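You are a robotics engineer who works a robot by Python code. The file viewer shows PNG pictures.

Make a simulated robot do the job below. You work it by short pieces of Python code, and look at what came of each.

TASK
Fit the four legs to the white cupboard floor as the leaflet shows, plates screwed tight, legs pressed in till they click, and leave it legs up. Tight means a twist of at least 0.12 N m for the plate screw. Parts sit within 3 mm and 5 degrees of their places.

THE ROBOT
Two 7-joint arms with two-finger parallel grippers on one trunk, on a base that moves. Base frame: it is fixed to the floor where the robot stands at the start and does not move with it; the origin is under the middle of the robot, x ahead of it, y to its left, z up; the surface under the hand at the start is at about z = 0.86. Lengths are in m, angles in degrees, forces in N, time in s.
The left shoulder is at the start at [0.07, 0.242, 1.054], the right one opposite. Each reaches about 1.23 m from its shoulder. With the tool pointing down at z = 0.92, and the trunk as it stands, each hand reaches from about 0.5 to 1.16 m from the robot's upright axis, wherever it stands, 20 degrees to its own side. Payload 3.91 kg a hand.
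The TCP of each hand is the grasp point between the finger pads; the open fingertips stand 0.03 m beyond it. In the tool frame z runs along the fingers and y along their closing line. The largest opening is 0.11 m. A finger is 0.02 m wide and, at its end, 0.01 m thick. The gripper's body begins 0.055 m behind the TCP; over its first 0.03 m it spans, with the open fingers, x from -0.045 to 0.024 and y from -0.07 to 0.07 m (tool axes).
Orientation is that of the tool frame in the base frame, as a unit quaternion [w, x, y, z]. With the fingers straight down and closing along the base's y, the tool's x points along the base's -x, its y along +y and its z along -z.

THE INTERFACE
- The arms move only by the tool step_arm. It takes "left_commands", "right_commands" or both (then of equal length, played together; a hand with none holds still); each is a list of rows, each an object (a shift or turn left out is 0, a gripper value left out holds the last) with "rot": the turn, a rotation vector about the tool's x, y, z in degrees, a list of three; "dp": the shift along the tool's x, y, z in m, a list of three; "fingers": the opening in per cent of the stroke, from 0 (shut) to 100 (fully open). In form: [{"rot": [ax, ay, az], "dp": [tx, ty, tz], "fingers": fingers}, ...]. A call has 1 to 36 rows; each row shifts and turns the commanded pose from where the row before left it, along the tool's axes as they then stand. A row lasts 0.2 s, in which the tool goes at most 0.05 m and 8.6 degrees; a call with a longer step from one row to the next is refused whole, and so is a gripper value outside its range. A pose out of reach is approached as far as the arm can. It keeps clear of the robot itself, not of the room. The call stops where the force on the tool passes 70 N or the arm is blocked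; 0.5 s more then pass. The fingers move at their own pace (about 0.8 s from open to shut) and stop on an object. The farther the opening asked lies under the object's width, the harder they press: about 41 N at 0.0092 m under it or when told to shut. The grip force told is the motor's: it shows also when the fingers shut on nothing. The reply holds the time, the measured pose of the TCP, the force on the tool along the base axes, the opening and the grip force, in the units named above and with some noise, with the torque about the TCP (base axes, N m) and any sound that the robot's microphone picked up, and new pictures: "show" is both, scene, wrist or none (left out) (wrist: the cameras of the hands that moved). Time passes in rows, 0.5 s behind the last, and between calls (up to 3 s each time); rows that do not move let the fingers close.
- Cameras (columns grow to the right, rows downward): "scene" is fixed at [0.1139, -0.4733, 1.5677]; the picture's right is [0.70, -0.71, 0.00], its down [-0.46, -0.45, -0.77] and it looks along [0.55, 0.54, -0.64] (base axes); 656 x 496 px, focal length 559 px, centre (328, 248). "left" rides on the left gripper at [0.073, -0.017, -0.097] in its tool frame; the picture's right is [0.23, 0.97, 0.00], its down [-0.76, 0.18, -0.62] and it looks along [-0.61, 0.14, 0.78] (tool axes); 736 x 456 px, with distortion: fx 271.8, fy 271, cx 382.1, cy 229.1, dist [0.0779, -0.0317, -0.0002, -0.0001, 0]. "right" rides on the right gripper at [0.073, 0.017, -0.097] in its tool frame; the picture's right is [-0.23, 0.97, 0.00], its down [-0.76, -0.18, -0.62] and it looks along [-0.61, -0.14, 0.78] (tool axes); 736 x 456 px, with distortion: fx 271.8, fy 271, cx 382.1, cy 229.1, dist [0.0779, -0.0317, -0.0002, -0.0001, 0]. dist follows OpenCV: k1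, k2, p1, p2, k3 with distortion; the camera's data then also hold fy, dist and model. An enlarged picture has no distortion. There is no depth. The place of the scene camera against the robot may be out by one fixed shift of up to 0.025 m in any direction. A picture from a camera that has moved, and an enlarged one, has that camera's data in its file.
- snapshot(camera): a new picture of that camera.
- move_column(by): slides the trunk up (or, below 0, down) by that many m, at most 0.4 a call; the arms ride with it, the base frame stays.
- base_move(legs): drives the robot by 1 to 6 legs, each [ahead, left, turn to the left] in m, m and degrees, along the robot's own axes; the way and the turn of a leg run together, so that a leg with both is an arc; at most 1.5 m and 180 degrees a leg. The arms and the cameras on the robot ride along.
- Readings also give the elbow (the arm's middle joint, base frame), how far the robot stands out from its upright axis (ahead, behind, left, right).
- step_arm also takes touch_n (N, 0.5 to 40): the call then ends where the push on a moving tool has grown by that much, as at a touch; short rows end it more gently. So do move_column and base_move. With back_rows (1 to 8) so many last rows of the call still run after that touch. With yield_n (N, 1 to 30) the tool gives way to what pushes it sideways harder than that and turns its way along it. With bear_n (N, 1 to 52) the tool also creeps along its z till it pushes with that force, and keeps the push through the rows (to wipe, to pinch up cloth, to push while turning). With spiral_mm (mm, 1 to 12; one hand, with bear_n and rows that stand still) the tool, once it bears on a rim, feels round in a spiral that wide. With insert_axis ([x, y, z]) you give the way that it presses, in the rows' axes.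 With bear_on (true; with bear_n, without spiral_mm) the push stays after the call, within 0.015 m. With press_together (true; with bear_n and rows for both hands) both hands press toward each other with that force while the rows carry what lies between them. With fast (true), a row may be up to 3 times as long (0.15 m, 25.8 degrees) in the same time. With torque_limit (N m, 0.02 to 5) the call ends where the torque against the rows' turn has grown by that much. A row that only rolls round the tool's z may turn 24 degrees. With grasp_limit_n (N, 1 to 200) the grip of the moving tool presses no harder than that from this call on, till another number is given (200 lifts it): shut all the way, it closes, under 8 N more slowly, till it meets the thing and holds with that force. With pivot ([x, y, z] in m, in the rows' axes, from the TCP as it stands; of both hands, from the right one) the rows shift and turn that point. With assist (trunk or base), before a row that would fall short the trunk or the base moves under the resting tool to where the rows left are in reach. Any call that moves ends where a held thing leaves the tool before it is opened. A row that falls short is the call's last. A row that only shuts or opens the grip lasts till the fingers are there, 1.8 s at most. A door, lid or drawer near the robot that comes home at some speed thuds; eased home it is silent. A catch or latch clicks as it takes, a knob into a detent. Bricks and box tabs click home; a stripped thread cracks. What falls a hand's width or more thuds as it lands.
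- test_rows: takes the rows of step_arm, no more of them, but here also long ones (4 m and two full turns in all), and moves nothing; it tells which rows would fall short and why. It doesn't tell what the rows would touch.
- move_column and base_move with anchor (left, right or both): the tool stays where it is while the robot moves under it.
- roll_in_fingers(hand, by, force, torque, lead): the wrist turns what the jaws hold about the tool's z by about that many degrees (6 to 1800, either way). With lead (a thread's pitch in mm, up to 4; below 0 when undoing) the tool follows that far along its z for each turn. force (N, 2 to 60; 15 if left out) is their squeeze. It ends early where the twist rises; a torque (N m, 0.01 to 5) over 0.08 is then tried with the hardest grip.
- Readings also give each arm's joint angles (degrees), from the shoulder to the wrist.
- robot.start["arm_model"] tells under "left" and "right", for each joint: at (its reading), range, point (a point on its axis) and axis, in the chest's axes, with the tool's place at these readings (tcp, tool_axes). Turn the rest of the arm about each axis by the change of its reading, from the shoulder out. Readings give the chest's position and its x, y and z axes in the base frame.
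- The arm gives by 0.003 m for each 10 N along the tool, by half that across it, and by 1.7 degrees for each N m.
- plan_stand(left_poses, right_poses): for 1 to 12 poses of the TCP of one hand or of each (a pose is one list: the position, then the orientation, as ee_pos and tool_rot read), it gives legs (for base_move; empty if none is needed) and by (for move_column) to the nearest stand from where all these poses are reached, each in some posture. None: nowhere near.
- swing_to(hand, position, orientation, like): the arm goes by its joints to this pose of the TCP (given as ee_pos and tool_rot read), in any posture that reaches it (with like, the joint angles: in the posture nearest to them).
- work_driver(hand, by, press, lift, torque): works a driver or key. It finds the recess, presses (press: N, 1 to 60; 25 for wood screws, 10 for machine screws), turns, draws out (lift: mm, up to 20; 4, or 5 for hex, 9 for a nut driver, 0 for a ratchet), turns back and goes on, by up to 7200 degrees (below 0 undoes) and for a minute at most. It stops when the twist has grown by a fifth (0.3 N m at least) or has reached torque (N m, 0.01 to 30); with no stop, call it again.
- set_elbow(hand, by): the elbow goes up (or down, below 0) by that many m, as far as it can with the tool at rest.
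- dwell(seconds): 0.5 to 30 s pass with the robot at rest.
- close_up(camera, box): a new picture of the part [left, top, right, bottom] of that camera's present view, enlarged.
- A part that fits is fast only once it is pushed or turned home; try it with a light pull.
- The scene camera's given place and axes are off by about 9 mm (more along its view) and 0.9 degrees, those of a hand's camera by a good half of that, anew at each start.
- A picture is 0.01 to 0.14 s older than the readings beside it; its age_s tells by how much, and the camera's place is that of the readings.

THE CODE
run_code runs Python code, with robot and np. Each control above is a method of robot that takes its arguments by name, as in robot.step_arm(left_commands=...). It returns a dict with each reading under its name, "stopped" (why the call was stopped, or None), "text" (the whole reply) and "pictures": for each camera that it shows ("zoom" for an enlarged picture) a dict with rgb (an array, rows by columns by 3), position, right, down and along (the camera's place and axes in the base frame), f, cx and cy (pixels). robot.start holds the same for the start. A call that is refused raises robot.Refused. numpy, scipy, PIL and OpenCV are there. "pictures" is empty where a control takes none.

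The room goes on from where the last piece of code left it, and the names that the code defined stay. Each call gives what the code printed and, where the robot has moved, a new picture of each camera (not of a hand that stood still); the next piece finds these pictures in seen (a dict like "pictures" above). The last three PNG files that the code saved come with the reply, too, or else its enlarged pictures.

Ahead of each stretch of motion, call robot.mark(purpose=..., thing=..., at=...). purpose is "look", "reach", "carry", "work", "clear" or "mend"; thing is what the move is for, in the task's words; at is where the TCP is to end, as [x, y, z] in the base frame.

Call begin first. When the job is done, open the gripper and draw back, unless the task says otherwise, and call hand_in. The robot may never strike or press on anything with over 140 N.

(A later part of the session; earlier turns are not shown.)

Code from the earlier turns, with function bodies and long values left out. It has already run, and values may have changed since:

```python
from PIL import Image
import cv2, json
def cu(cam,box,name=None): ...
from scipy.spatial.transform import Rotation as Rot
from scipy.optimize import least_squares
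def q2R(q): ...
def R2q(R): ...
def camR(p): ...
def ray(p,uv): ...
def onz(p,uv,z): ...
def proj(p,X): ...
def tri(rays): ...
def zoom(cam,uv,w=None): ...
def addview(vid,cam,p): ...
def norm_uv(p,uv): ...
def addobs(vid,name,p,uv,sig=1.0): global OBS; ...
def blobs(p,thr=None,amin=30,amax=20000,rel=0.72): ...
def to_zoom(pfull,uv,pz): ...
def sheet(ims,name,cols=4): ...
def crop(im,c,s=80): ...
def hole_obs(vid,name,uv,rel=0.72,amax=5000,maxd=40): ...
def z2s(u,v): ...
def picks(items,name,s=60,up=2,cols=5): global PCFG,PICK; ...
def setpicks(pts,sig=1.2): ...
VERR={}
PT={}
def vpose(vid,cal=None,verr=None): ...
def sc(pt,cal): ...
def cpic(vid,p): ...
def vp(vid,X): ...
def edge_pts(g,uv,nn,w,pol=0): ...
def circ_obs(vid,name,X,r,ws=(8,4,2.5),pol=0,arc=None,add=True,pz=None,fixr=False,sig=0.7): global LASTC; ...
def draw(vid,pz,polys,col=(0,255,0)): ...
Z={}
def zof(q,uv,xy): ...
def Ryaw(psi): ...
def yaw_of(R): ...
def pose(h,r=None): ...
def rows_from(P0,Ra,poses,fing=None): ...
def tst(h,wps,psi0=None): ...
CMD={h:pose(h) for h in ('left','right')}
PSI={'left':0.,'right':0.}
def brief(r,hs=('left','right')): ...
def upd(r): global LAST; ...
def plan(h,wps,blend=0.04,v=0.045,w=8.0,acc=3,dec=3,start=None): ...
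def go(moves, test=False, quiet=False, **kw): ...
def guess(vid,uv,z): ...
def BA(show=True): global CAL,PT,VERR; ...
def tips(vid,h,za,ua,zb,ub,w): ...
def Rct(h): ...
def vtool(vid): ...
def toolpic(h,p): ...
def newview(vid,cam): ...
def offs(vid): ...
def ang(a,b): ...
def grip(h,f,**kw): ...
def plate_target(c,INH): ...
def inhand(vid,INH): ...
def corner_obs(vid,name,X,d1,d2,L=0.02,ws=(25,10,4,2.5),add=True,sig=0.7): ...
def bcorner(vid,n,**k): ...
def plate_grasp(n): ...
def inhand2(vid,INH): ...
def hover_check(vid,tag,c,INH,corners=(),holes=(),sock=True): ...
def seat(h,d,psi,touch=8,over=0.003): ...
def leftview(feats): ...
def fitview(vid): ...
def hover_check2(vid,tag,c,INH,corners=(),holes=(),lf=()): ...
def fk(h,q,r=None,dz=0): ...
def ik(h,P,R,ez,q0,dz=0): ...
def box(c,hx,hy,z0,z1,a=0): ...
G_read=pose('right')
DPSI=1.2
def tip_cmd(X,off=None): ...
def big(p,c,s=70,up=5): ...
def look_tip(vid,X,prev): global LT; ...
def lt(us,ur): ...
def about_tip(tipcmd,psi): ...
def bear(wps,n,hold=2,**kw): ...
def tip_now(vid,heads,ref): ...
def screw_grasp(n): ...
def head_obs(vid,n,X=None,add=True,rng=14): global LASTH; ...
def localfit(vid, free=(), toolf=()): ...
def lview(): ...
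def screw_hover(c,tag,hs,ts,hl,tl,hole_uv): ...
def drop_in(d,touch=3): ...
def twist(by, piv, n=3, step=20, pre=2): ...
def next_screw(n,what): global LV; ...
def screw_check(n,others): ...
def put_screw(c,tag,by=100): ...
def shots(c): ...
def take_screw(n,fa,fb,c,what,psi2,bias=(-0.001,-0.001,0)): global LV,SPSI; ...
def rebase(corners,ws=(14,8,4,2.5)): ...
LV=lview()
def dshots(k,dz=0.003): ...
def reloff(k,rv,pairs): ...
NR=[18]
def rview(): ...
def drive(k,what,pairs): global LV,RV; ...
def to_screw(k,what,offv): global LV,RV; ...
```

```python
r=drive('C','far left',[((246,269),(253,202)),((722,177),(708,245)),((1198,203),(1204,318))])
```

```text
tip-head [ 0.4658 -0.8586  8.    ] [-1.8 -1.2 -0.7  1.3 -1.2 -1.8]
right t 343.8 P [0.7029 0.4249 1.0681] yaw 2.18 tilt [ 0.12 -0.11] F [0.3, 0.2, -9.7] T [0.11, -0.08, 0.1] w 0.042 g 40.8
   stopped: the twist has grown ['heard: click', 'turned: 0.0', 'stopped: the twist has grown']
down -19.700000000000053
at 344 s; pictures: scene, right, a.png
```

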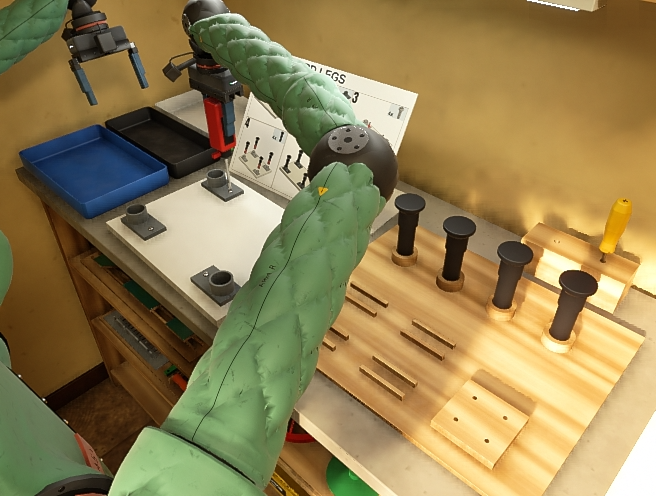

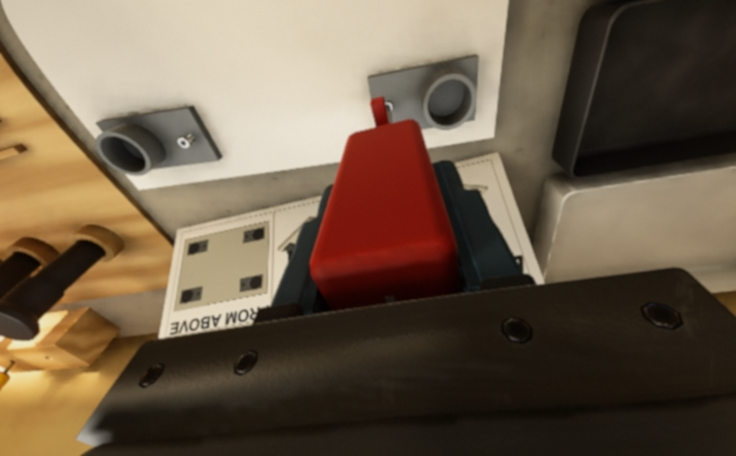

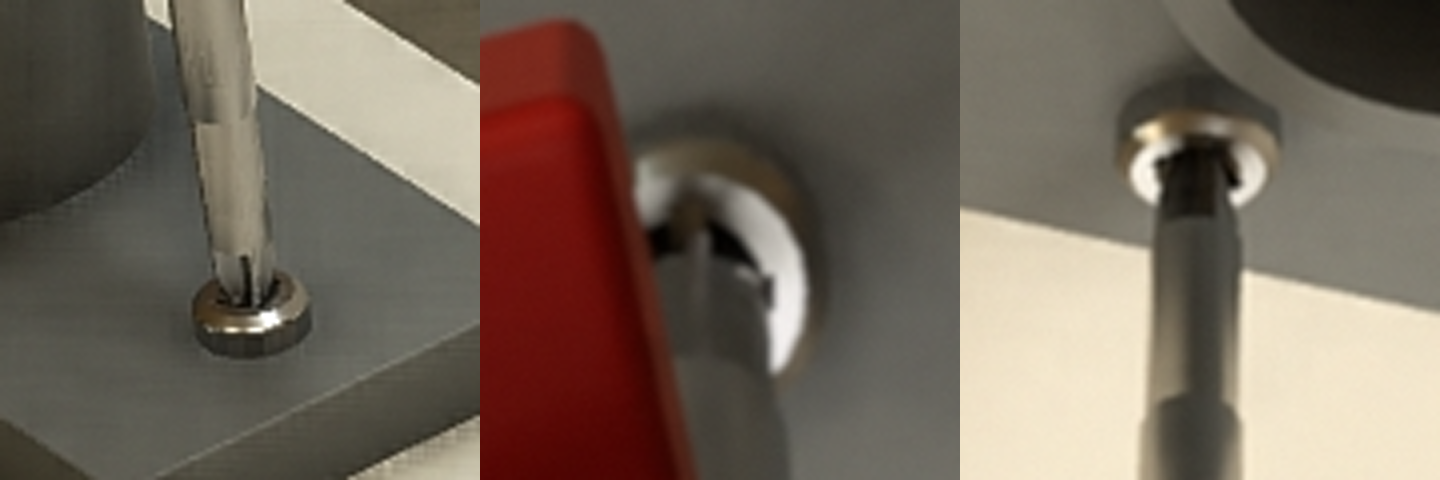

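```python
to_screw('B','far right',np.array([0.0004,-0.0010,0.1815]))
```

```text
15 rows; err mm [-0.2 -0.3  1.1] joints [106.1, 6.1, -84.7, 86.9, -74.7, 97.5, -98.8]
right t 346.9 P [0.6981 0.2278 1.0854] yaw 1.37 tilt [-0.11 -0.35] F [0.4, 0.2, -2.8] T [0.02, 0.02, 0.01] w 0.042 g 41.1
   stopped: None ['left_mean force: [-0.26, 0.44, 0.5]', 'right_mean force: [0.19, 0.31, -3.36]', "right joints allow a turn about the tool's z of: [300.0, -70.0]"]
at 347 s; pictures: scene, right, a.png
```

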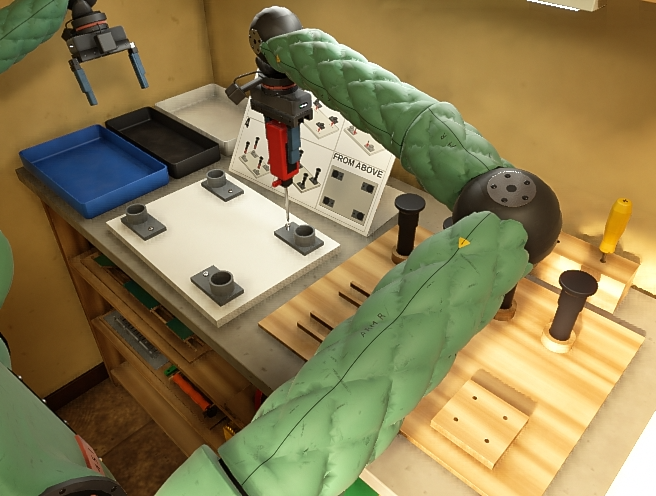

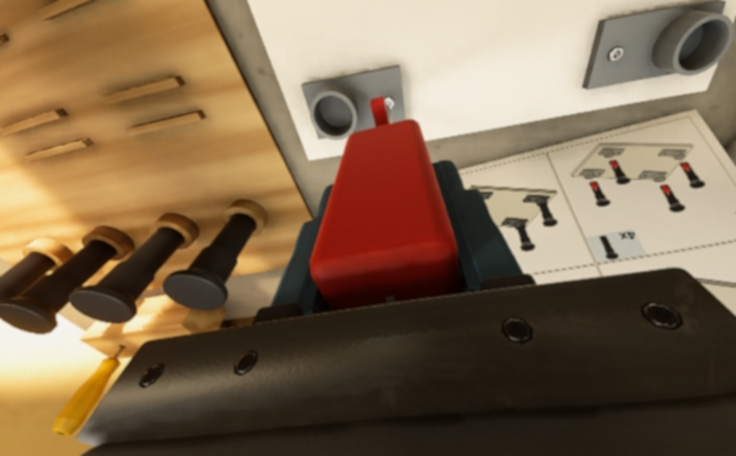

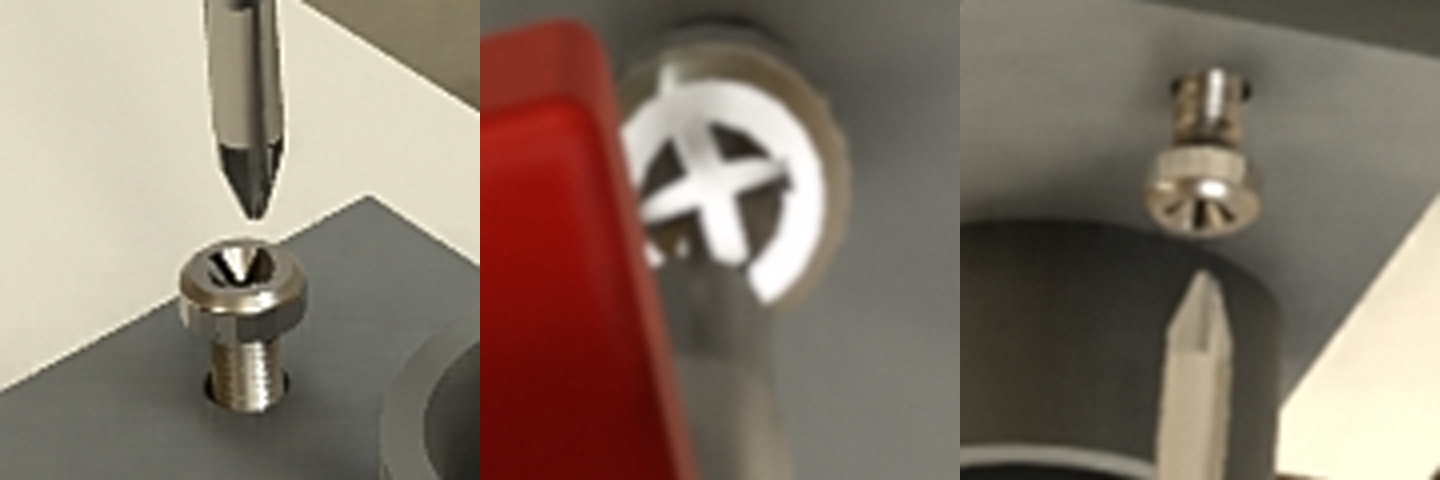

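```python
r=drive('B','far right',[((241,267),(256,217)),((714,196),(700,246)),((1201,212),(1206,272))])
```

```text
tip-head [ 0.5352 -0.7279  5.2604] [-1.9  0.2 -0.3  1.3 -1.3 -1. ]
right t 368.9 P [0.6979 0.2282 1.0675] yaw 2.98 tilt [-0.11 -0.12] F [-0.3, 0.7, -8.5] T [0.1, -0.06, 0.09] w 0.042 g 41.0
   stopped: the twist has grown ['heard: click', 'turned: 0.0', 'stopped: the twist has grown']
down -17.900000000000027
at 369 s; pictures: scene, right, a.png
```

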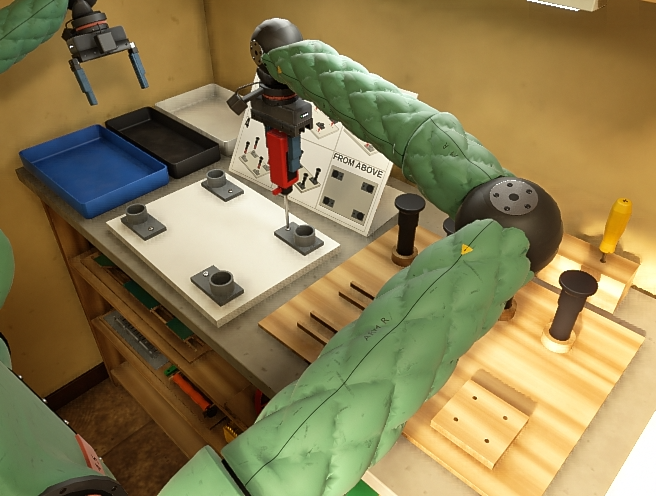

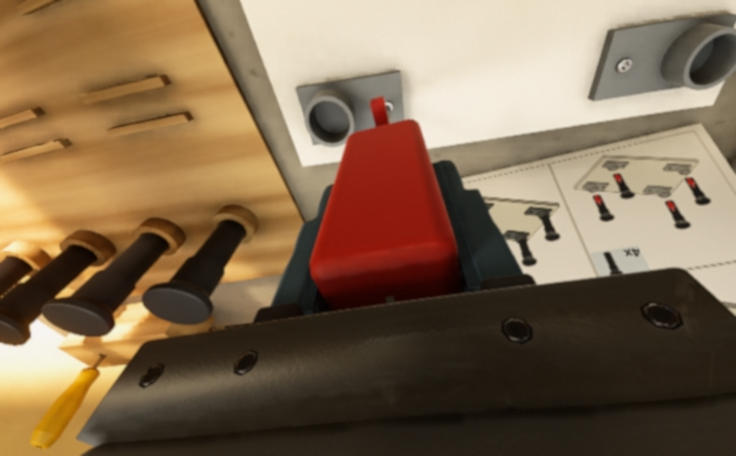

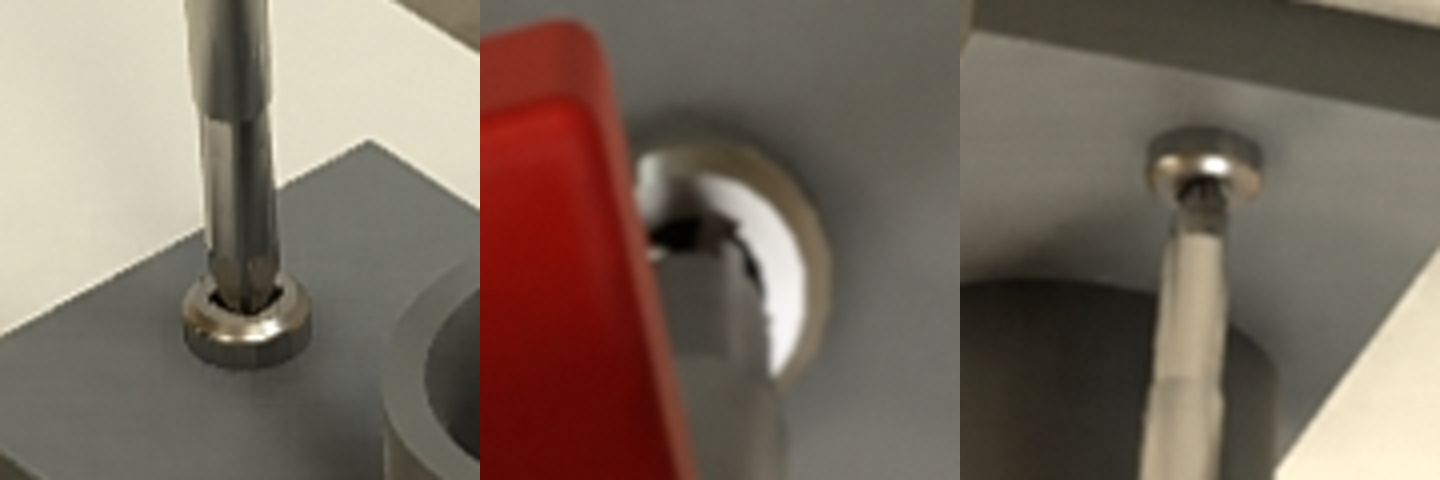

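```python
rebase(['cA','cB','cD'],ws=(8,4,2.5)); ims=[]
for k in 'ACD':
    ims.append(head_obs('scene0','x',PT[k+'2']+[0,0,0.0142],add=False,rng=4)); q=cpic('scene0',LASTH[0]); z=zof(q,LASTH[1],PT[k+'2']); print(k,(onz(q,LASTH[1],z)-PT[k+'2'])*1000)
for k in 'ACD':
    pz=zoom('left',vp(LV,PT[k+'h'])); ims.append(cv2.resize(crop(pz['rgb'],proj(cpic(LV,pz),PT[k+'h']),35),None,fx=4,fy=4,interpolation=cv2.INTER_CUBIC))
sheet(ims,'b.png',3)
CMD['right']=pose('right'); PSI['right']=yaw_of(CMD['right'][1]); c=CMD['right'][0]
Tc=np.array([0.9825,-0.2022,1.1145])
robot.mark(purpose='carry',thing='electric screwdriver back to its rack',at=[0.9825,-0.2022,1.045])
r=go({'right':dict(wps=[(c[0],c[1],c[2]+0.006,PSI['right']+2),(c[0],c[1],1.13,DPSI),(0.71,-0.25,1.13,DPSI),(0.89,-0.25,1.127,DPSI),(*Tc,DPSI)],blend=[0.001,0.02,0.055,0.03],acc=9,dec=6,hold=3)})
RV=rview(); PT['Rk']=PT['dh'].copy()
Z['s1']=zoom('scene',vp('scene0',PT['dh'])); Z['r1']=zoom('right',(385,90))
sheet([big(Z['s1'],np.round(proj(cpic('scene0',Z['s1']),PT['dh'])),60,4),big(Z['r1'],(395,315),60,4)],'a.png',2)
```

```text
scene0 cA [0.4445 0.1353 0.8805] [ 0.1 -0.1  0. ]
scene0 cB [0.7443 0.1253 0.8805] [-0.1 -0.1  0. ]
scene0 cD [0.458  0.5356 0.8804] [-0.1  0.2  0. ]
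board moved [-0.0466 -0.0035] 0.0021938202887921937 res 0.1642232259249643
A [-0.  -0.  14.2]
C [-0.   0.  14.2]
D [ 1.049  -0.476  13.2426]
28 rows; err mm [-2.5 -3.4  1.3] joints [105.3, 27.0, -88.0, 60.6, -82.3, 103.6, -146.2]
right t 374.6 P [ 0.98   -0.2056  1.1158] yaw 1.03 tilt [0.11 0.34] F [0.0, -0.8, -4.1] T [-0.02, 0.0, -0.01] w 0.042 g 41.0
   stopped: None ['left_mean force: [0.02, -0.12, -0.08]', 'right_mean force: [-0.05, 0.1, -3.2]', "right joints allow a turn about the tool's z of: [320.0, -20.0]"]
at 375 s; pictures: scene, right, b.png, a.png
```

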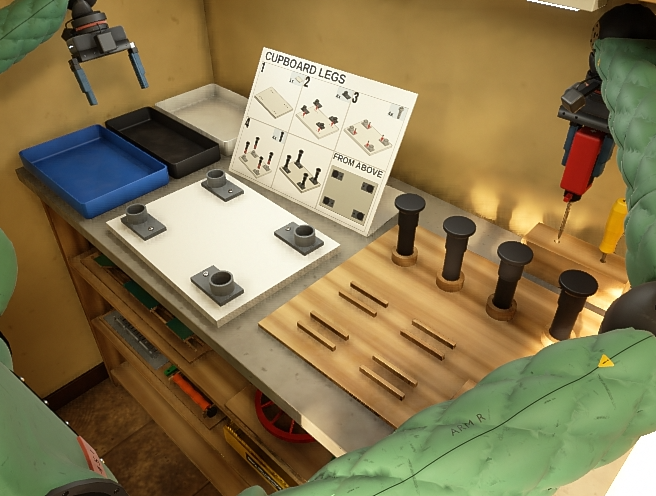

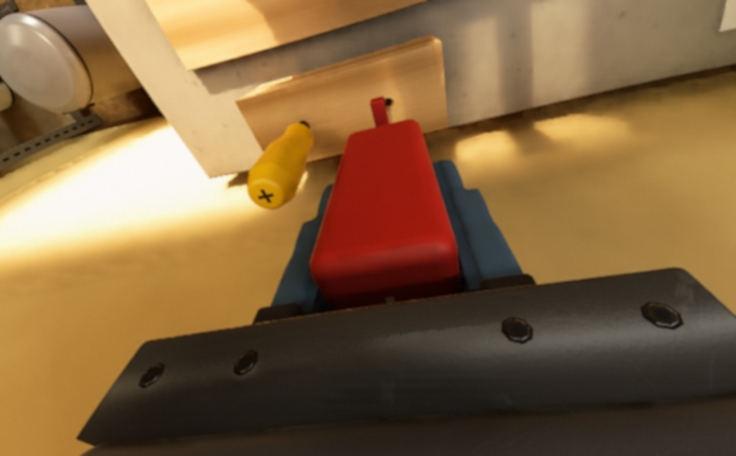

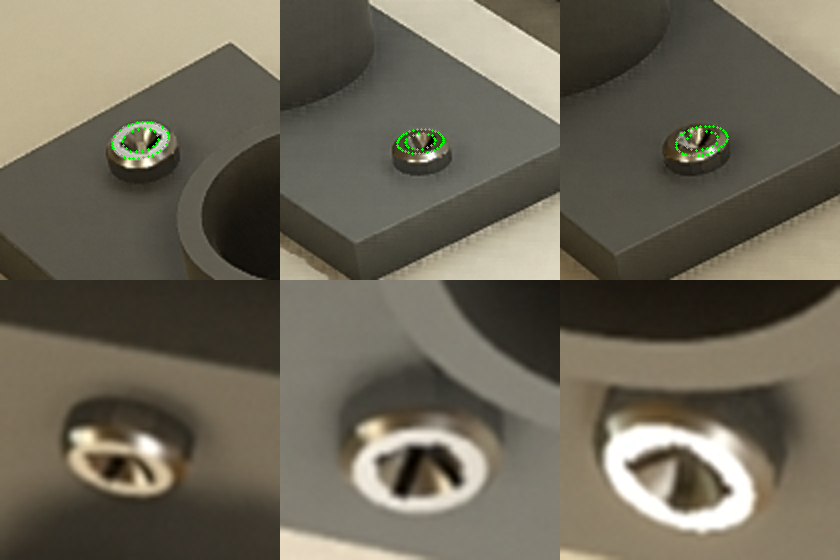

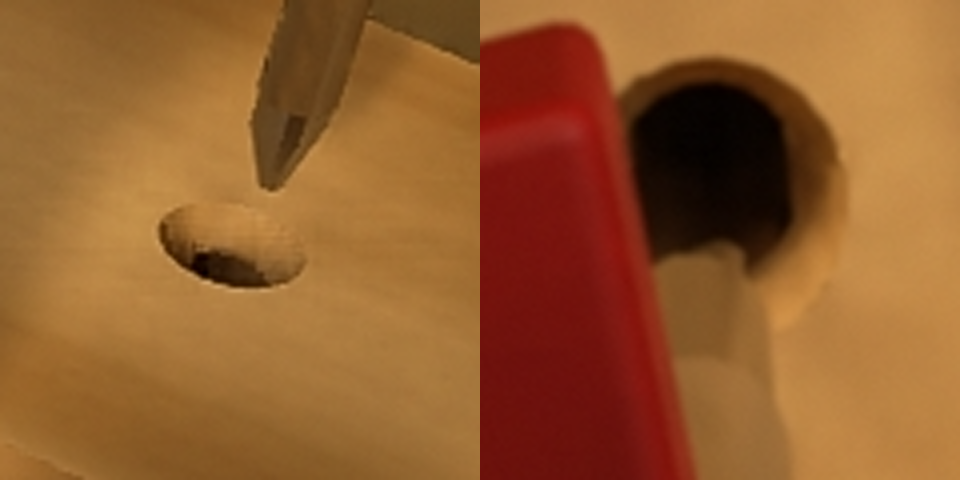

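```python
d=reloff('R',RV,[((232,245),(270,188)),((725,197),(712,247)),None])
c=CMD['right'][0]; e=c-d; z0=pose('right')[0][2]
zb=e[2]-(0.067-0.0034)
r=go({'right':dict(wps=[(e[0],e[1],c[2]-0.003,DPSI),(e[0],e[1],zb-0.003,DPSI)],v=0.005,blend=0.001,acc=2,dec=3)},touch_n=5)
if r['stopped']: CMD['right']=(np.r_[pose('right')[0][:2]+[0.001,0.001],pose('right')[0][2]],Ryaw(DPSI))
print('grasped at',G_read[0])
Z['s1']=zoom('scene',(570,215));Image.fromarray(Z['s1']['rgb']).save('a.png')
# leg geometry from the stored first picture
q=cpic('scene0',Z['sL2']); th=np.linspace(0,2*np.pi,40); Cc=np.c_[np.cos(th),np.sin(th),0*th]
ax=PT['L2']; print(ax)
for nm,uv,e1 in (('foot top',(358,72),(259,66)),('sleeve top',(349,135),(283,122)),('sleeve bottom',(336,208),(271,197)),('shaft',(332,228),(277,220)),('ring top',(306,374),(223,365)),('ring bottom',(299,420),(216,410))):
    z=zof(q,uv,ax); o,d_=ray(q,e1); n=np.cross(d_,[0,0,1]); n/=np.linalg.norm(n); X=onz(q,uv,z); print(nm,X,'r',abs((X-o)@n))
```

```text
tip-head [ 0.1712 -0.78    6.0268] [-2.  -0.3 -0.9  0.6]
17 rows; err mm [-3.1 -0.7  2.6] joints [101.9, 28.8, -89.8, 64.8, -83.3, 99.1, -144.4]
right t 378.8 P [ 0.9792 -0.2021  1.0445] yaw 0.92 tilt [0.23 0.  ] F [1.1, -1.4, -1.0] T [-0.15, -0.15, -0.05] w 0.042 g 40.8
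   stopped: stopped in row 17 (right hand): the force on the tool changed by as much as was asked; the commanded pose now lies on the row's line, as far along as the tool got ["right joints allow a turn about the tool's z of: [320.0, -20.0]", "stopped in row 17 (right hand): the force on the tool changed by as much as was asked; the commanded pose now lies on the row's line, as far along as the tool got"]
grasped at [ 0.9818 -0.2035  1.0437]
[ 0.8058 -0.0933  1.0072]
foot top [ 0.8055 -0.0927  1.0073] r 0.027640854872365866
sleeve top [ 0.8058 -0.0933  0.9848] r 0.01905873670980645
sleeve bottom [ 0.8058 -0.0933  0.9578] r 0.019014593817576916
shaft [ 0.8058 -0.0932  0.9501] r 0.016096997336658606
ring top [ 0.8058 -0.0932  0.8925] r 0.025080315314460432
ring bottom [ 0.8059 -0.0935  0.8736] r 0.02541537213584176
at 379 s; pictures: scene, right, a.png
```

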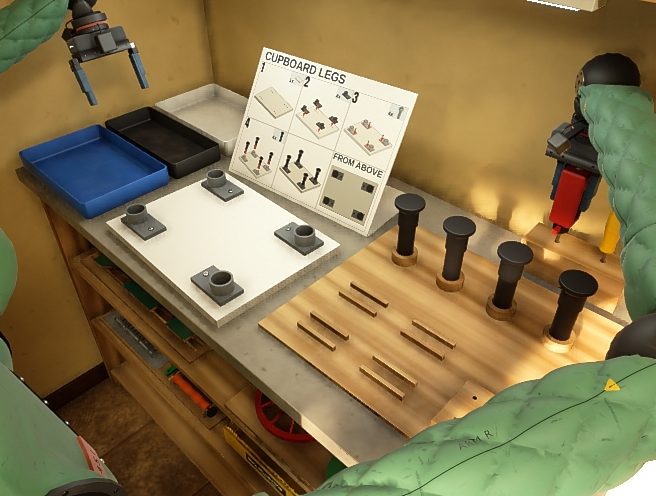

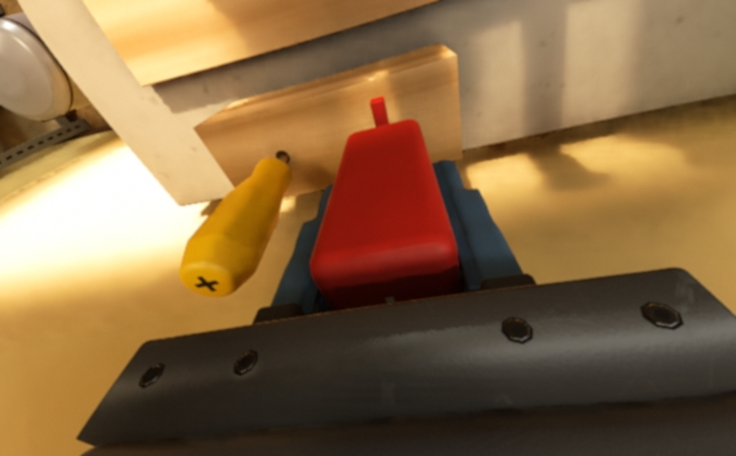

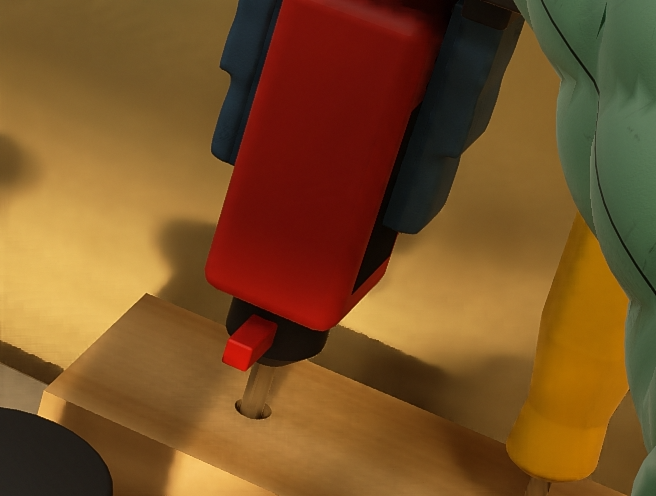

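```python
robot.mark(purpose='clear',thing='electric screwdriver',at=[0.89,-0.203,1.075])
r=grip('right',73); CMD['right']=(pose('right')[0]+[0.001,0,0],pose('right')[1]); c=CMD['right'][0]
LTOP=1.0055
for n in('L1','L2','L3','L4'): PT[n][2]=LTOP
g=PT['L4']+[0.001,0,0.004]
robot.mark(purpose='reach',thing='first leg',at=g.tolist())
r=go({'right':dict(wps=[(c[0],c[1],1.068,DPSI),(0.90,c[1],1.075,DPSI),(g[0],g[1],1.07,DPSI),(*g,DPSI)],blend=[0.012,0.025,0.02],v=0.035,acc=5,dec=5,hold=1)})
RV=rview(); offs(RV)
Z['s1']=zoom('scene',(575,240),200);Image.fromarray(Z['s1']['rgb']).save('a.png')
```

```text
right t 379.6 P [ 0.9796 -0.2013  1.0439] yaw 0.92 tilt [0.23 0.  ] F [0.6, 0.6, -0.4] T [0.01, -0.02, 0.01] w 0.0798 g 0.0
   stopped: None ['left_mean force: [-0.27, 0.14, -0.1]', 'right_mean force: [0.14, -0.35, -0.43]', "right joints allow a turn about the tool's z of: [320.0, -20.0]"]
14 rows; err mm [-0.8 -0.7 -1.5] joints [101.4, 50.6, -89.5, 96.2, -81.6, 98.1, -134.8]
right t 382.9 P [ 0.811  -0.3028  1.008 ] yaw 0.80 tilt [-0.23  0.11] F [-0.3, 0.0, 0.0] T [0.02, -0.02, -0.01] w 0.0798 g 0.0
   stopped: None ["right joints allow a turn about the tool's z of: [310.0, -30.0]"]
right26 vis [ 0.8114 -0.3035  1.002 ] cmd-vis [0.5 1.5 7.5] [-0.32 -0.09  0.41] read-vis [-0.4  0.7  6. ] [-0.21  0.14  0.02]
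at 383 s; pictures: scene, right, a.png
```

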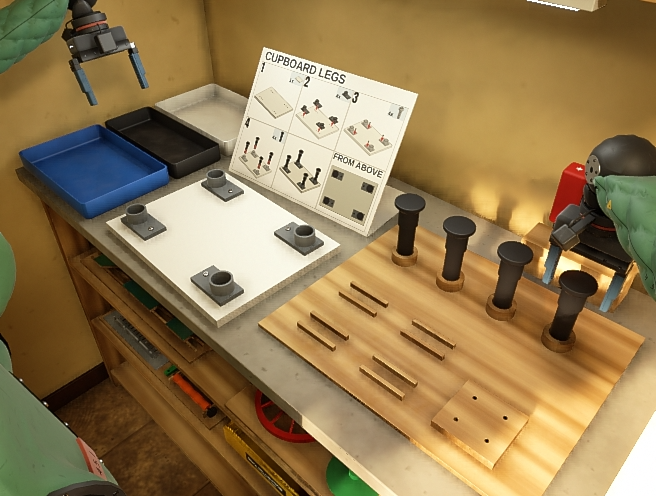

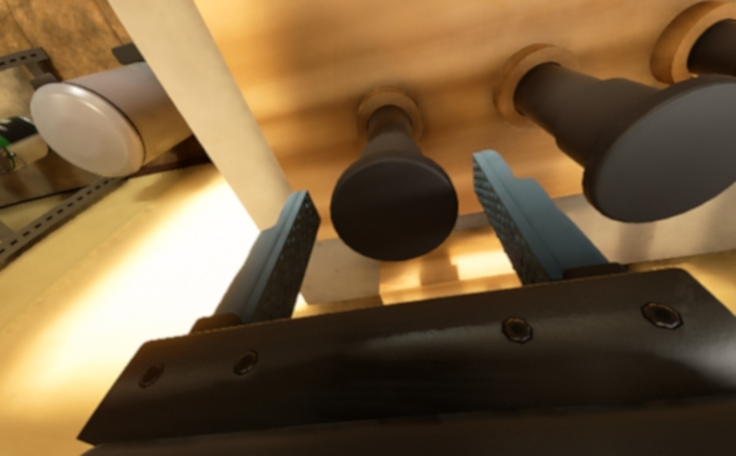

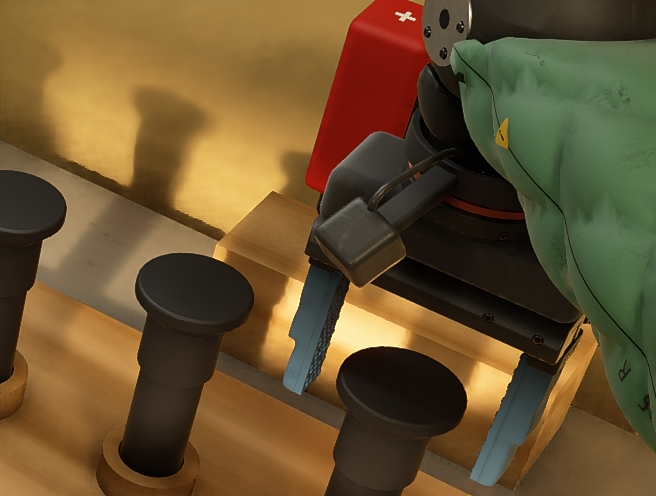

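```python
def foot_check(n):
    Pv,Rv=vtool(RV)
    im=circ_obs(RV,'foot',PT[n]-[0,0,0.002],0.0276,pol=1,ws=(25,12,5,3),arc=(-80,80),add=False); X,rr=LASTC; cam=vpose(RV)[0]; X=cam+(X-cam)*0.0276/rr
    print('foot - tcp',(X-Pv)*1000); sheet([im],'b.png',1); return X-Pv
def sockets(ks):
    for k in ks:
        circ_obs('scene0','x',PT[k+'0']+[0,0,0.034],0.018,pol=1,ws=(6,4,3,2.5),add=False); print(k,(LASTC[0]-PT[k+'0'])*1000); PT[k+'s']=LASTC[0].copy()
sockets('ABCD')
d=foot_check('L4')
LLEN=0.1345
def take_leg(d,k,what,via,test=False):
    global RV,LV
    c=CMD['right'][0]
    if not test:
        if np.hypot(d[0],d[1])>0.001: c=c+d*[1,1,0]; r=go({'right':dict(wps=[(*c,DPSI)],acc=1,dec=1,fingers=0,hold=4)})
        else: r=grip('right',0)
        assert 0.05<r['right_width']<0.057
    Tc=np.r_[PT[k+'s'][:2]+[0.0003,-0.0005],c[2]+(PT[k+'s'][2]+0.010-(LTOP-LLEN))]; zt=Tc[2]+0.025
    mv={'right':dict(wps=[(c[0],c[1],zt,DPSI)]+[(x,y,zt,DPSI) for x,y in via]+[(Tc[0],Tc[1],zt,DPSI),(*Tc,DPSI)],blend=[0.03]+[0.06]*len(via)+[0.02],acc=7,dec=5,hold=2)}
    if test: return go(mv,test=True)
    robot.mark(purpose='carry',thing='leg to the '+what+' plate',at=Tc.tolist())
    go(mv); RV=rview(); LV=lview(); lshots(k)
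def lshots(k):
    X=PT[k+'s']+[0,0,0.005]; Z['s1']=zoom('scene',vp('scene0',X)); Z['r1']=zoom('right',vp(RV,X)); Z['l1']=zoom('left',vp(LV,X))
    cs=[np.round(proj(cpic(v,Z[n]),X)) for n,v in(('s1','scene0'),('r1',RV),('l1',LV))]; Z['cs']=cs; Z['sc']=[(100,2.5),(200,1.25),(125,2)]
    sheet([big(Z[n],c_,*s) for n,c_,s in zip(('s1','r1','l1'),cs,Z['sc'])],'a.png',3)
tst('right',[(0.811,-0.303,1.09,1),(0.70,-0.25,1.09,1),(0.707,0.478,1.09,1),(0.707,0.478,1.02,1),(0.507,0.485,1.09,1),(0.507,0.485,1.02,1)])
if np.hypot(d[0],d[1])<0.004: take_leg(d,'C','far left',[(0.70,-0.27)])
```

```text
scene0 x [0.4965 0.1841 0.9144] r 0.0179 med 0.0
A [ 0.4765  0.4029 34.    ]
scene0 x [0.6958 0.1777 0.9144] r 0.0179 med 0.0
B [-0.3522  0.6494 34.    ]
scene0 x [0.7065 0.4772 0.9144] r 0.0179 med 0.0
C [ 0.3138  0.1444 34.    ]
scene0 x [0.5062 0.4839 0.9144] r 0.0179 med 0.01
D [-0.1171  0.3123 34.    ]
right26 foot [ 0.8122 -0.3023  1.0035] r 0.0281 med 0.22
foot - tcp [-0.3684  1.4597  3.2027]
right 6 right hand would fall short: row 3, 4 (row 3: the arm would meet the robot's body; short by 0.014 m and 0.0 degrees; another posture of the arm reaches the last pose; with assist the robot looks for a place from which the rows are in reach)
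5 rows; err mm [-0.9 -1.6 -0.1] joints [101.4, 50.5, -89.4, 96.1, -81.6, 98.3, -134.8]
right t 383.9 P [ 0.8106 -0.3022  1.0094] yaw 1.15 tilt [-0.34  0.11] F [0.4, -0.1, 0.5] T [0.03, -0.07, 0.0] w 0.0544 g 40.6
   stopped: None ['left_mean force: [0.07, -0.06, -0.24]', 'right_mean force: [0.37, 0.19, 0.15]', "right joints allow a turn about the tool's z of: [310.0, -30.0]"]
28 rows; right hand would fall short: row 24, 25 (row 24: the arm would meet the robot's body; short by 0.003 m and 0.0 degrees; the last pose is in reach with the trunk moved by 0.1 m; with assist the robot looks for a place from which the rows are in reach)
Traceback (most recent call last):
  File "code99", line 29, in <module>
    if np.hypot(d[0],d[1])<0.004: take_leg(d,'C','far left',[(0.70,-0.27)])
                                  ~~~~~~~~^^^^^^^^^^^^^^^^^^^^^^^^^^^^^^^^^
  File "code99", line 23, in take_leg
    go(mv); RV=rview(); LV=lview(); lshots(k)
    ~~^^^^
  File "code13", line 48, in go
    raise RuntimeError('not in reach')
RuntimeError: not in reach
at 384 s; pictures: scene, right, b.png
```

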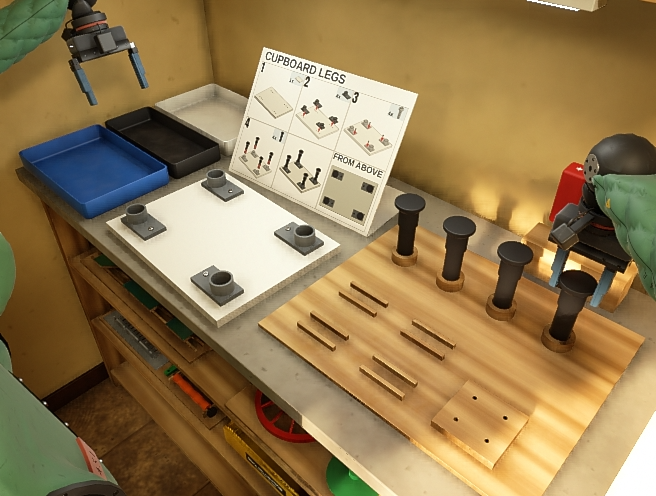

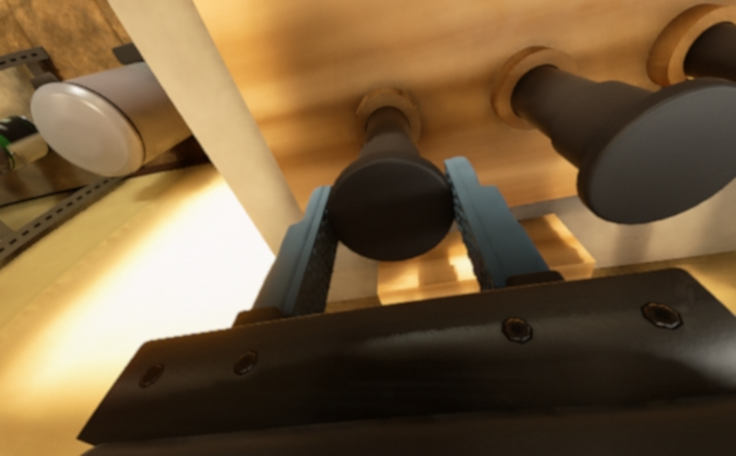

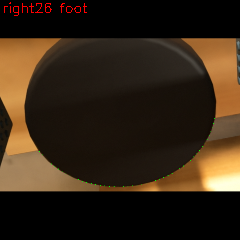

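```python
def carry_leg(h,k,what,via,psi,off=(0.0003,-0.0005,0)):
    global RV,LV
    c=CMD[h][0]
    Tc=np.r_[PT[k+'s'][:2],c[2]+(PT[k+'s'][2]+0.010-(LTOP-LLEN))]+off; zt=Tc[2]+0.025
    mv={h:dict(wps=[(c[0],c[1],zt,PSI[h])]+[(x,y,zt,PSI[h]+(psi-PSI[h])*(i+1)/(len(via)+1)) for i,(x,y) in enumerate(via)]+[(Tc[0],Tc[1],zt,psi),(*Tc,psi)],blend=[0.03]+[0.06]*len(via)+[0.02],acc=7,dec=5,hold=2)}
    robot.mark(purpose='carry',thing='leg to the '+what+' plate',at=Tc.tolist())
    go(mv); RV=rview(); LV=lview()
carry_leg('right','A','near right',[(0.70,-0.26)],DPSI); lshots('A')
```

```text
23 rows; err mm [-1.6 -2.   4. ] joints [111.1, 12.0, -84.9, 114.6, -67.7, 89.5, -77.7]
right t 388.6 P [0.4952 0.1816 1.0669] yaw 1.15 tilt [-0.12  0.11] F [-0.3, -0.3, -0.9] T [0.01, 0.02, 0.03] w 0.0544 g 40.9
   stopped: None ['left_mean force: [-0.03, -0.16, -0.13]', 'right_mean force: [-0.46, -0.06, -0.79]', "right joints allow a turn about the tool's z of: [310.0, -100.0]"]
at 389 s; pictures: scene, right, a.png
```

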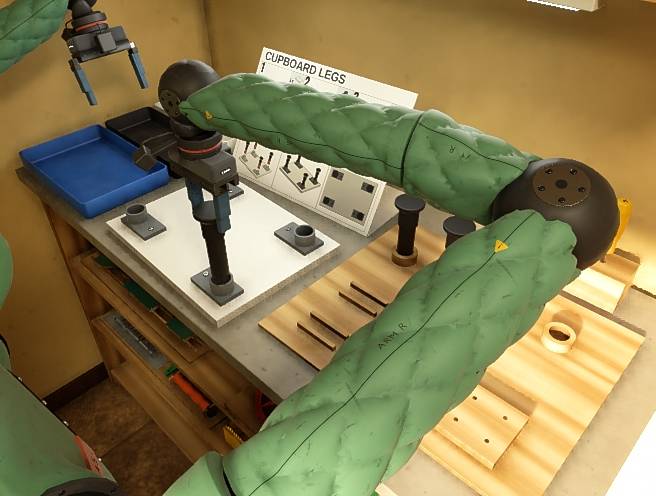

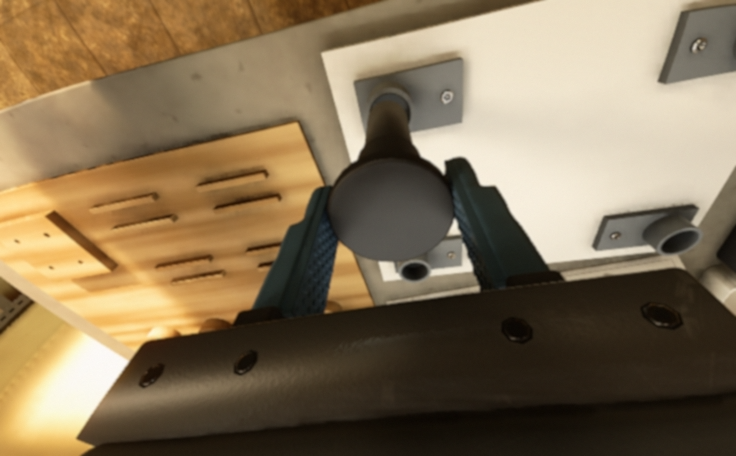

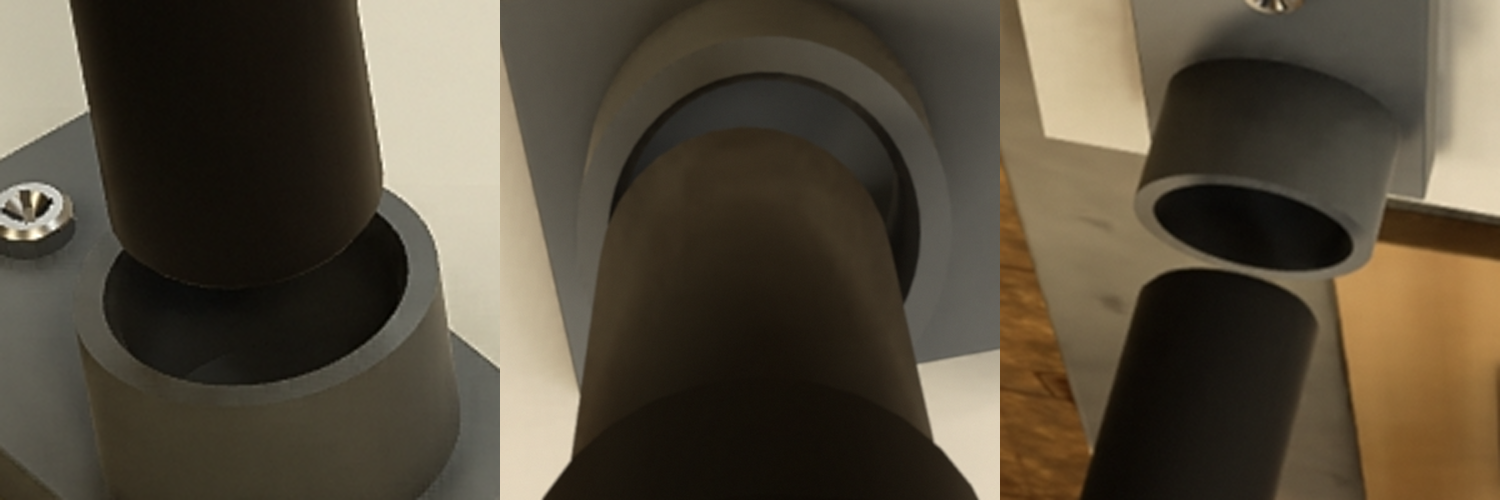

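```python
def legoff(k,pairs):
    X=PT[k+'s']; qs=[cpic('scene0',Z['s1']),cpic(RV,Z['r1']),cpic(LV,Z['l1'])]
    def f(d): return np.concatenate([proj(q,X+d)-proj(q,X)-(np.array(p[1])-p[0])/s[1] for q,p,s in zip(qs,pairs,Z['sc']) if p])
    s=least_squares(f,np.zeros(3),x_scale=1e-3); print('leg-socket',s.x*1000,s.fun.round(1)); return s.x
d=legoff('A',[((256,285),(247.5,201)),((764,237),(749,275)),((1254,228),(1228.5,305))])
def lower_leg(h,d):
    global ZRIM
    c=CMD[h][0]; e=c-d; ZRIM=pose(h)[0][2]-d[2]; psi=PSI[h]
    r=go({h:dict(wps=[(e[0],e[1],c[2]-0.005,psi),(e[0],e[1],e[2]-0.028,psi)],v=0.004,blend=0.002,acc=1,dec=1)},touch_n=6)
    if r['stopped']: CMD[h]=(np.r_[e[:2],pose(h)[0][2]],Ryaw(psi))
    dep=ZRIM-pose(h)[0][2]; print('depth',dep*1000); return dep
dep=lower_leg('right',d*[0.8,0.8,1]); RV=rview(); LV=lview(); lshots('A')
```

```text
leg-socket [-0.7031 -1.7721 14.8853] [-1.1 -0.4 -0.4 -0.1  1.2 -0.2]
11 rows; err mm [-0.3 -1.5  6.7] joints [108.7, 11.6, -86.9, 115.8, -70.8, 87.8, -76.7]
right t 391.4 P [0.4971 0.1835 1.0267] yaw 1.15 tilt [-0.23  0.23] F [-0.8, -2.4, -2.5] T [0.12, 0.0, -0.04] w 0.0544 g 41.1
   stopped: stopped in row 11 (right hand): the force on the tool changed by as much as was asked; the commanded pose now lies on the row's line, as far along as the tool got ["right joints allow a turn about the tool's z of: [310.0, -100.0]", 'heard: snap', "stopped in row 11 (right hand): the force on the tool changed by as much as was asked; the commanded pose now lies on the row's line, as far along as the tool got"]
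depth 25.314686583238544
at 391 s; pictures: scene, right, a.png
```

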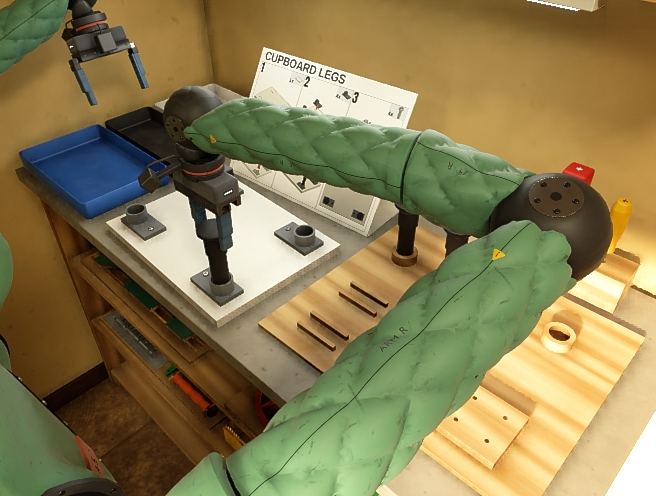

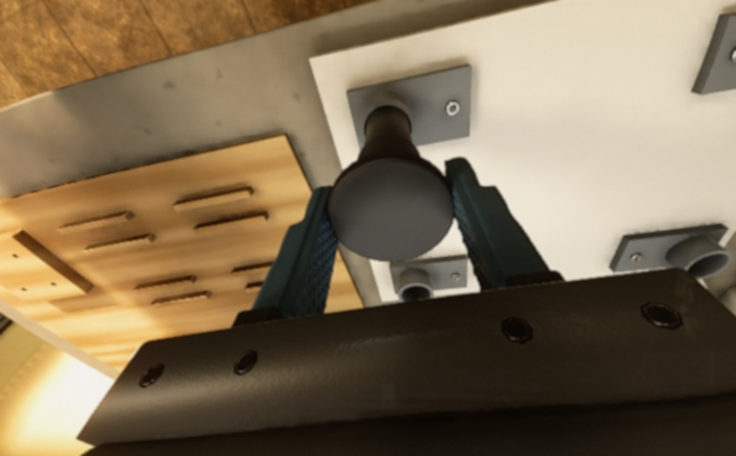

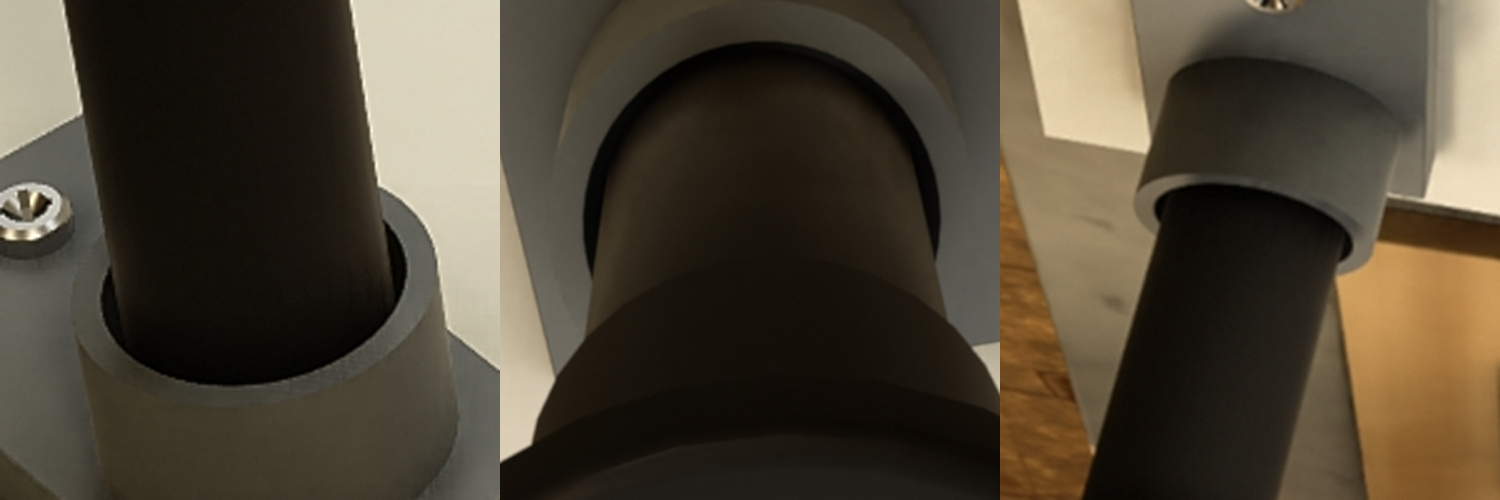

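```python
def press_pull(h,k,what):
    robot.mark(purpose='work',thing='leg in the '+what+' plate',at=CMD[h][0].tolist())
    z0=pose(h)[0][2]
    r=upd(robot.step_arm(**{h+'_commands':[{'dp':[0,0,0.003]}]*2+[{'dp':[0,0,0]}]*2})); brief(r,[h])
    r=upd(robot.step_arm(**{h+'_commands':[{'dp':[0,0,-0.0025]}]*3+[{'dp':[0,0,0]}]*3})); brief(r,[h])
    print('rise',(pose(h)[0][2]-z0)*1000); return r
r=press_pull('right','A','near right')
```

```text
right t 392.3 P [0.497  0.1834 1.0267] yaw 1.15 tilt [-0.12  0.23] F [2.0, 0.1, 15.1] T [0.03, 0.02, -0.01] w 0.0544 g 41.0
   stopped: None ['left_mean force: [0.31, 0.13, 0.28]', 'right_mean force: [0.99, -0.29, 14.51]', "right joints allow a turn about the tool's z of: [310.0, -100.0]"]
right t 393.6 P [0.497  0.1833 1.0267] yaw 1.15 tilt [-0.12  0.34] F [0.4, 0.0, -5.8] T [0.04, -0.04, -0.03] w 0.0544 g 40.6
   stopped: None ['left_mean force: [-0.07, -0.03, 0.02]', 'right_mean force: [0.7, 0.68, -4.8]', "right joints allow a turn about the tool's z of: [310.0, -100.0]"]
rise 0.0
at 394 s; pictures: scene
```

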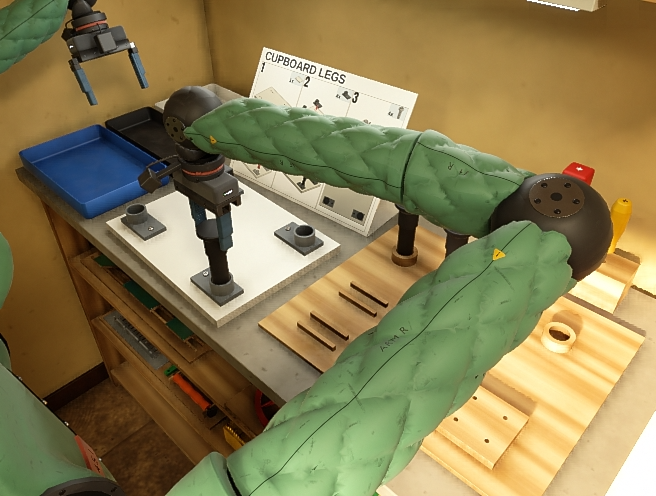

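```python
def next_leg(h,n,what,psi,off,via=()):
    global RV,LV
    c=CMD[h][0]; robot.mark(purpose='clear',thing='fitted leg',at=[c[0],c[1],1.09])
    r=grip(h,73); CMD[h]=(pose(h)[0]+[0.0005,0,0],Ryaw(PSI[h])); c=CMD[h][0]
    g=PT[n]+off; robot.mark(purpose='reach',thing=what,at=g.tolist())
    r=go({h:dict(wps=[(c[0],c[1],1.095,PSI[h])]+list(via)+[(g[0],g[1],1.08,psi),(*g,psi)],blend=0.025,acc=4,dec=5,hold=1)})
    RV=rview(); LV=lview()
next_leg('right','L3','second leg',DPSI,[0.001,0.001,0.0055]); offs(RV)
d=foot_check('L3')
if np.hypot(d[0],d[1])<0.005:
    c=CMD['right'][0]+d*[1,1,0]; r=go({'right':dict(wps=[(*c,DPSI)],acc=1,dec=1,fingers=0,hold=4)}); assert 0.05<r['right_width']<0.057
    sockets('B')
    carry_leg('right','B','far right',[(0.70,-0.17)],DPSI,off=(0.001,0.0003,-0.003)); lshots('B')
```

```text
right t 395.1 P [0.4963 0.1831 1.0271] yaw 1.15 tilt [-0.23  0.23] F [-0.1, -0.2, -0.2] T [-0.05, -0.01, 0.01] w 0.0803 g 0.0
   stopped: None ['left_mean force: [0.26, 0.22, 0.08]', 'right_mean force: [0.8, 0.61, -0.51]', "right joints allow a turn about the tool's z of: [310.0, -100.0]"]
19 rows; err mm [ 0.2 -0.1  2.5] joints [101.2, 42.6, -88.7, 96.4, -80.8, 97.4, -126.6]
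right t 399.0 P [ 0.8104 -0.1965  1.0135] yaw 1.15 tilt [-0.23  0.23] F [0.1, 0.3, -1.4] T [0.01, -0.02, 0.03] w 0.0803 g 0.0
   stopped: None ["right joints allow a turn about the tool's z of: [300.0, -40.0]"]
right29 vis [ 0.8109 -0.1953  1.0078] cmd-vis [-0.6 -1.1  3.2] [-0.22 -0.09  0.11] read-vis [-0.5 -1.2  5.7] [0.01 0.15 0.06]
right29 foot [ 0.8111 -0.1967  1.0035] r 0.0283 med 0.23
foot - tcp [-1.4523 -1.0013 -1.7642]
5 rows; err mm [ 0.8 -0.7  2.3] joints [101.2, 42.7, -88.7, 96.7, -80.8, 97.6, -126.5]
right t 400.0 P [ 0.8096 -0.1981  1.0133] yaw 1.15 tilt [-0.23 -0.  ] F [1.8, 0.0, 0.1] T [0.08, -0.05, 0.01] w 0.0543 g 41.0
   stopped: None ['left_mean force: [-0.3, 0.21, 0.0]', 'right_mean force: [0.24, -0.28, 0.76]', "right joints allow a turn about the tool's z of: [300.0, -40.0]"]
scene0 x [0.6956 0.1777 0.9144] r 0.0179 med 0.0
B [-0.5585  0.6415 34.    ]
19 rows; err mm [-0.5  0.6  1.2] joints [106.3, 11.6, -87.3, 92.8, -73.8, 94.8, -98.8]
right t 404.1 P [0.6961 0.1786 1.0626] yaw 1.15 tilt [-0.34 -0.  ] F [0.3, 0.4, -0.6] T [0.0, -0.02, 0.0] w 0.0543 g 40.7
   stopped: None ['left_mean force: [-0.37, 0.23, -0.5]', 'right_mean force: [-0.06, -0.08, -0.83]', "right joints allow a turn about the tool's z of: [310.0, -70.0]"]
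at 404 s; pictures: scene, right, b.png, a.png
```

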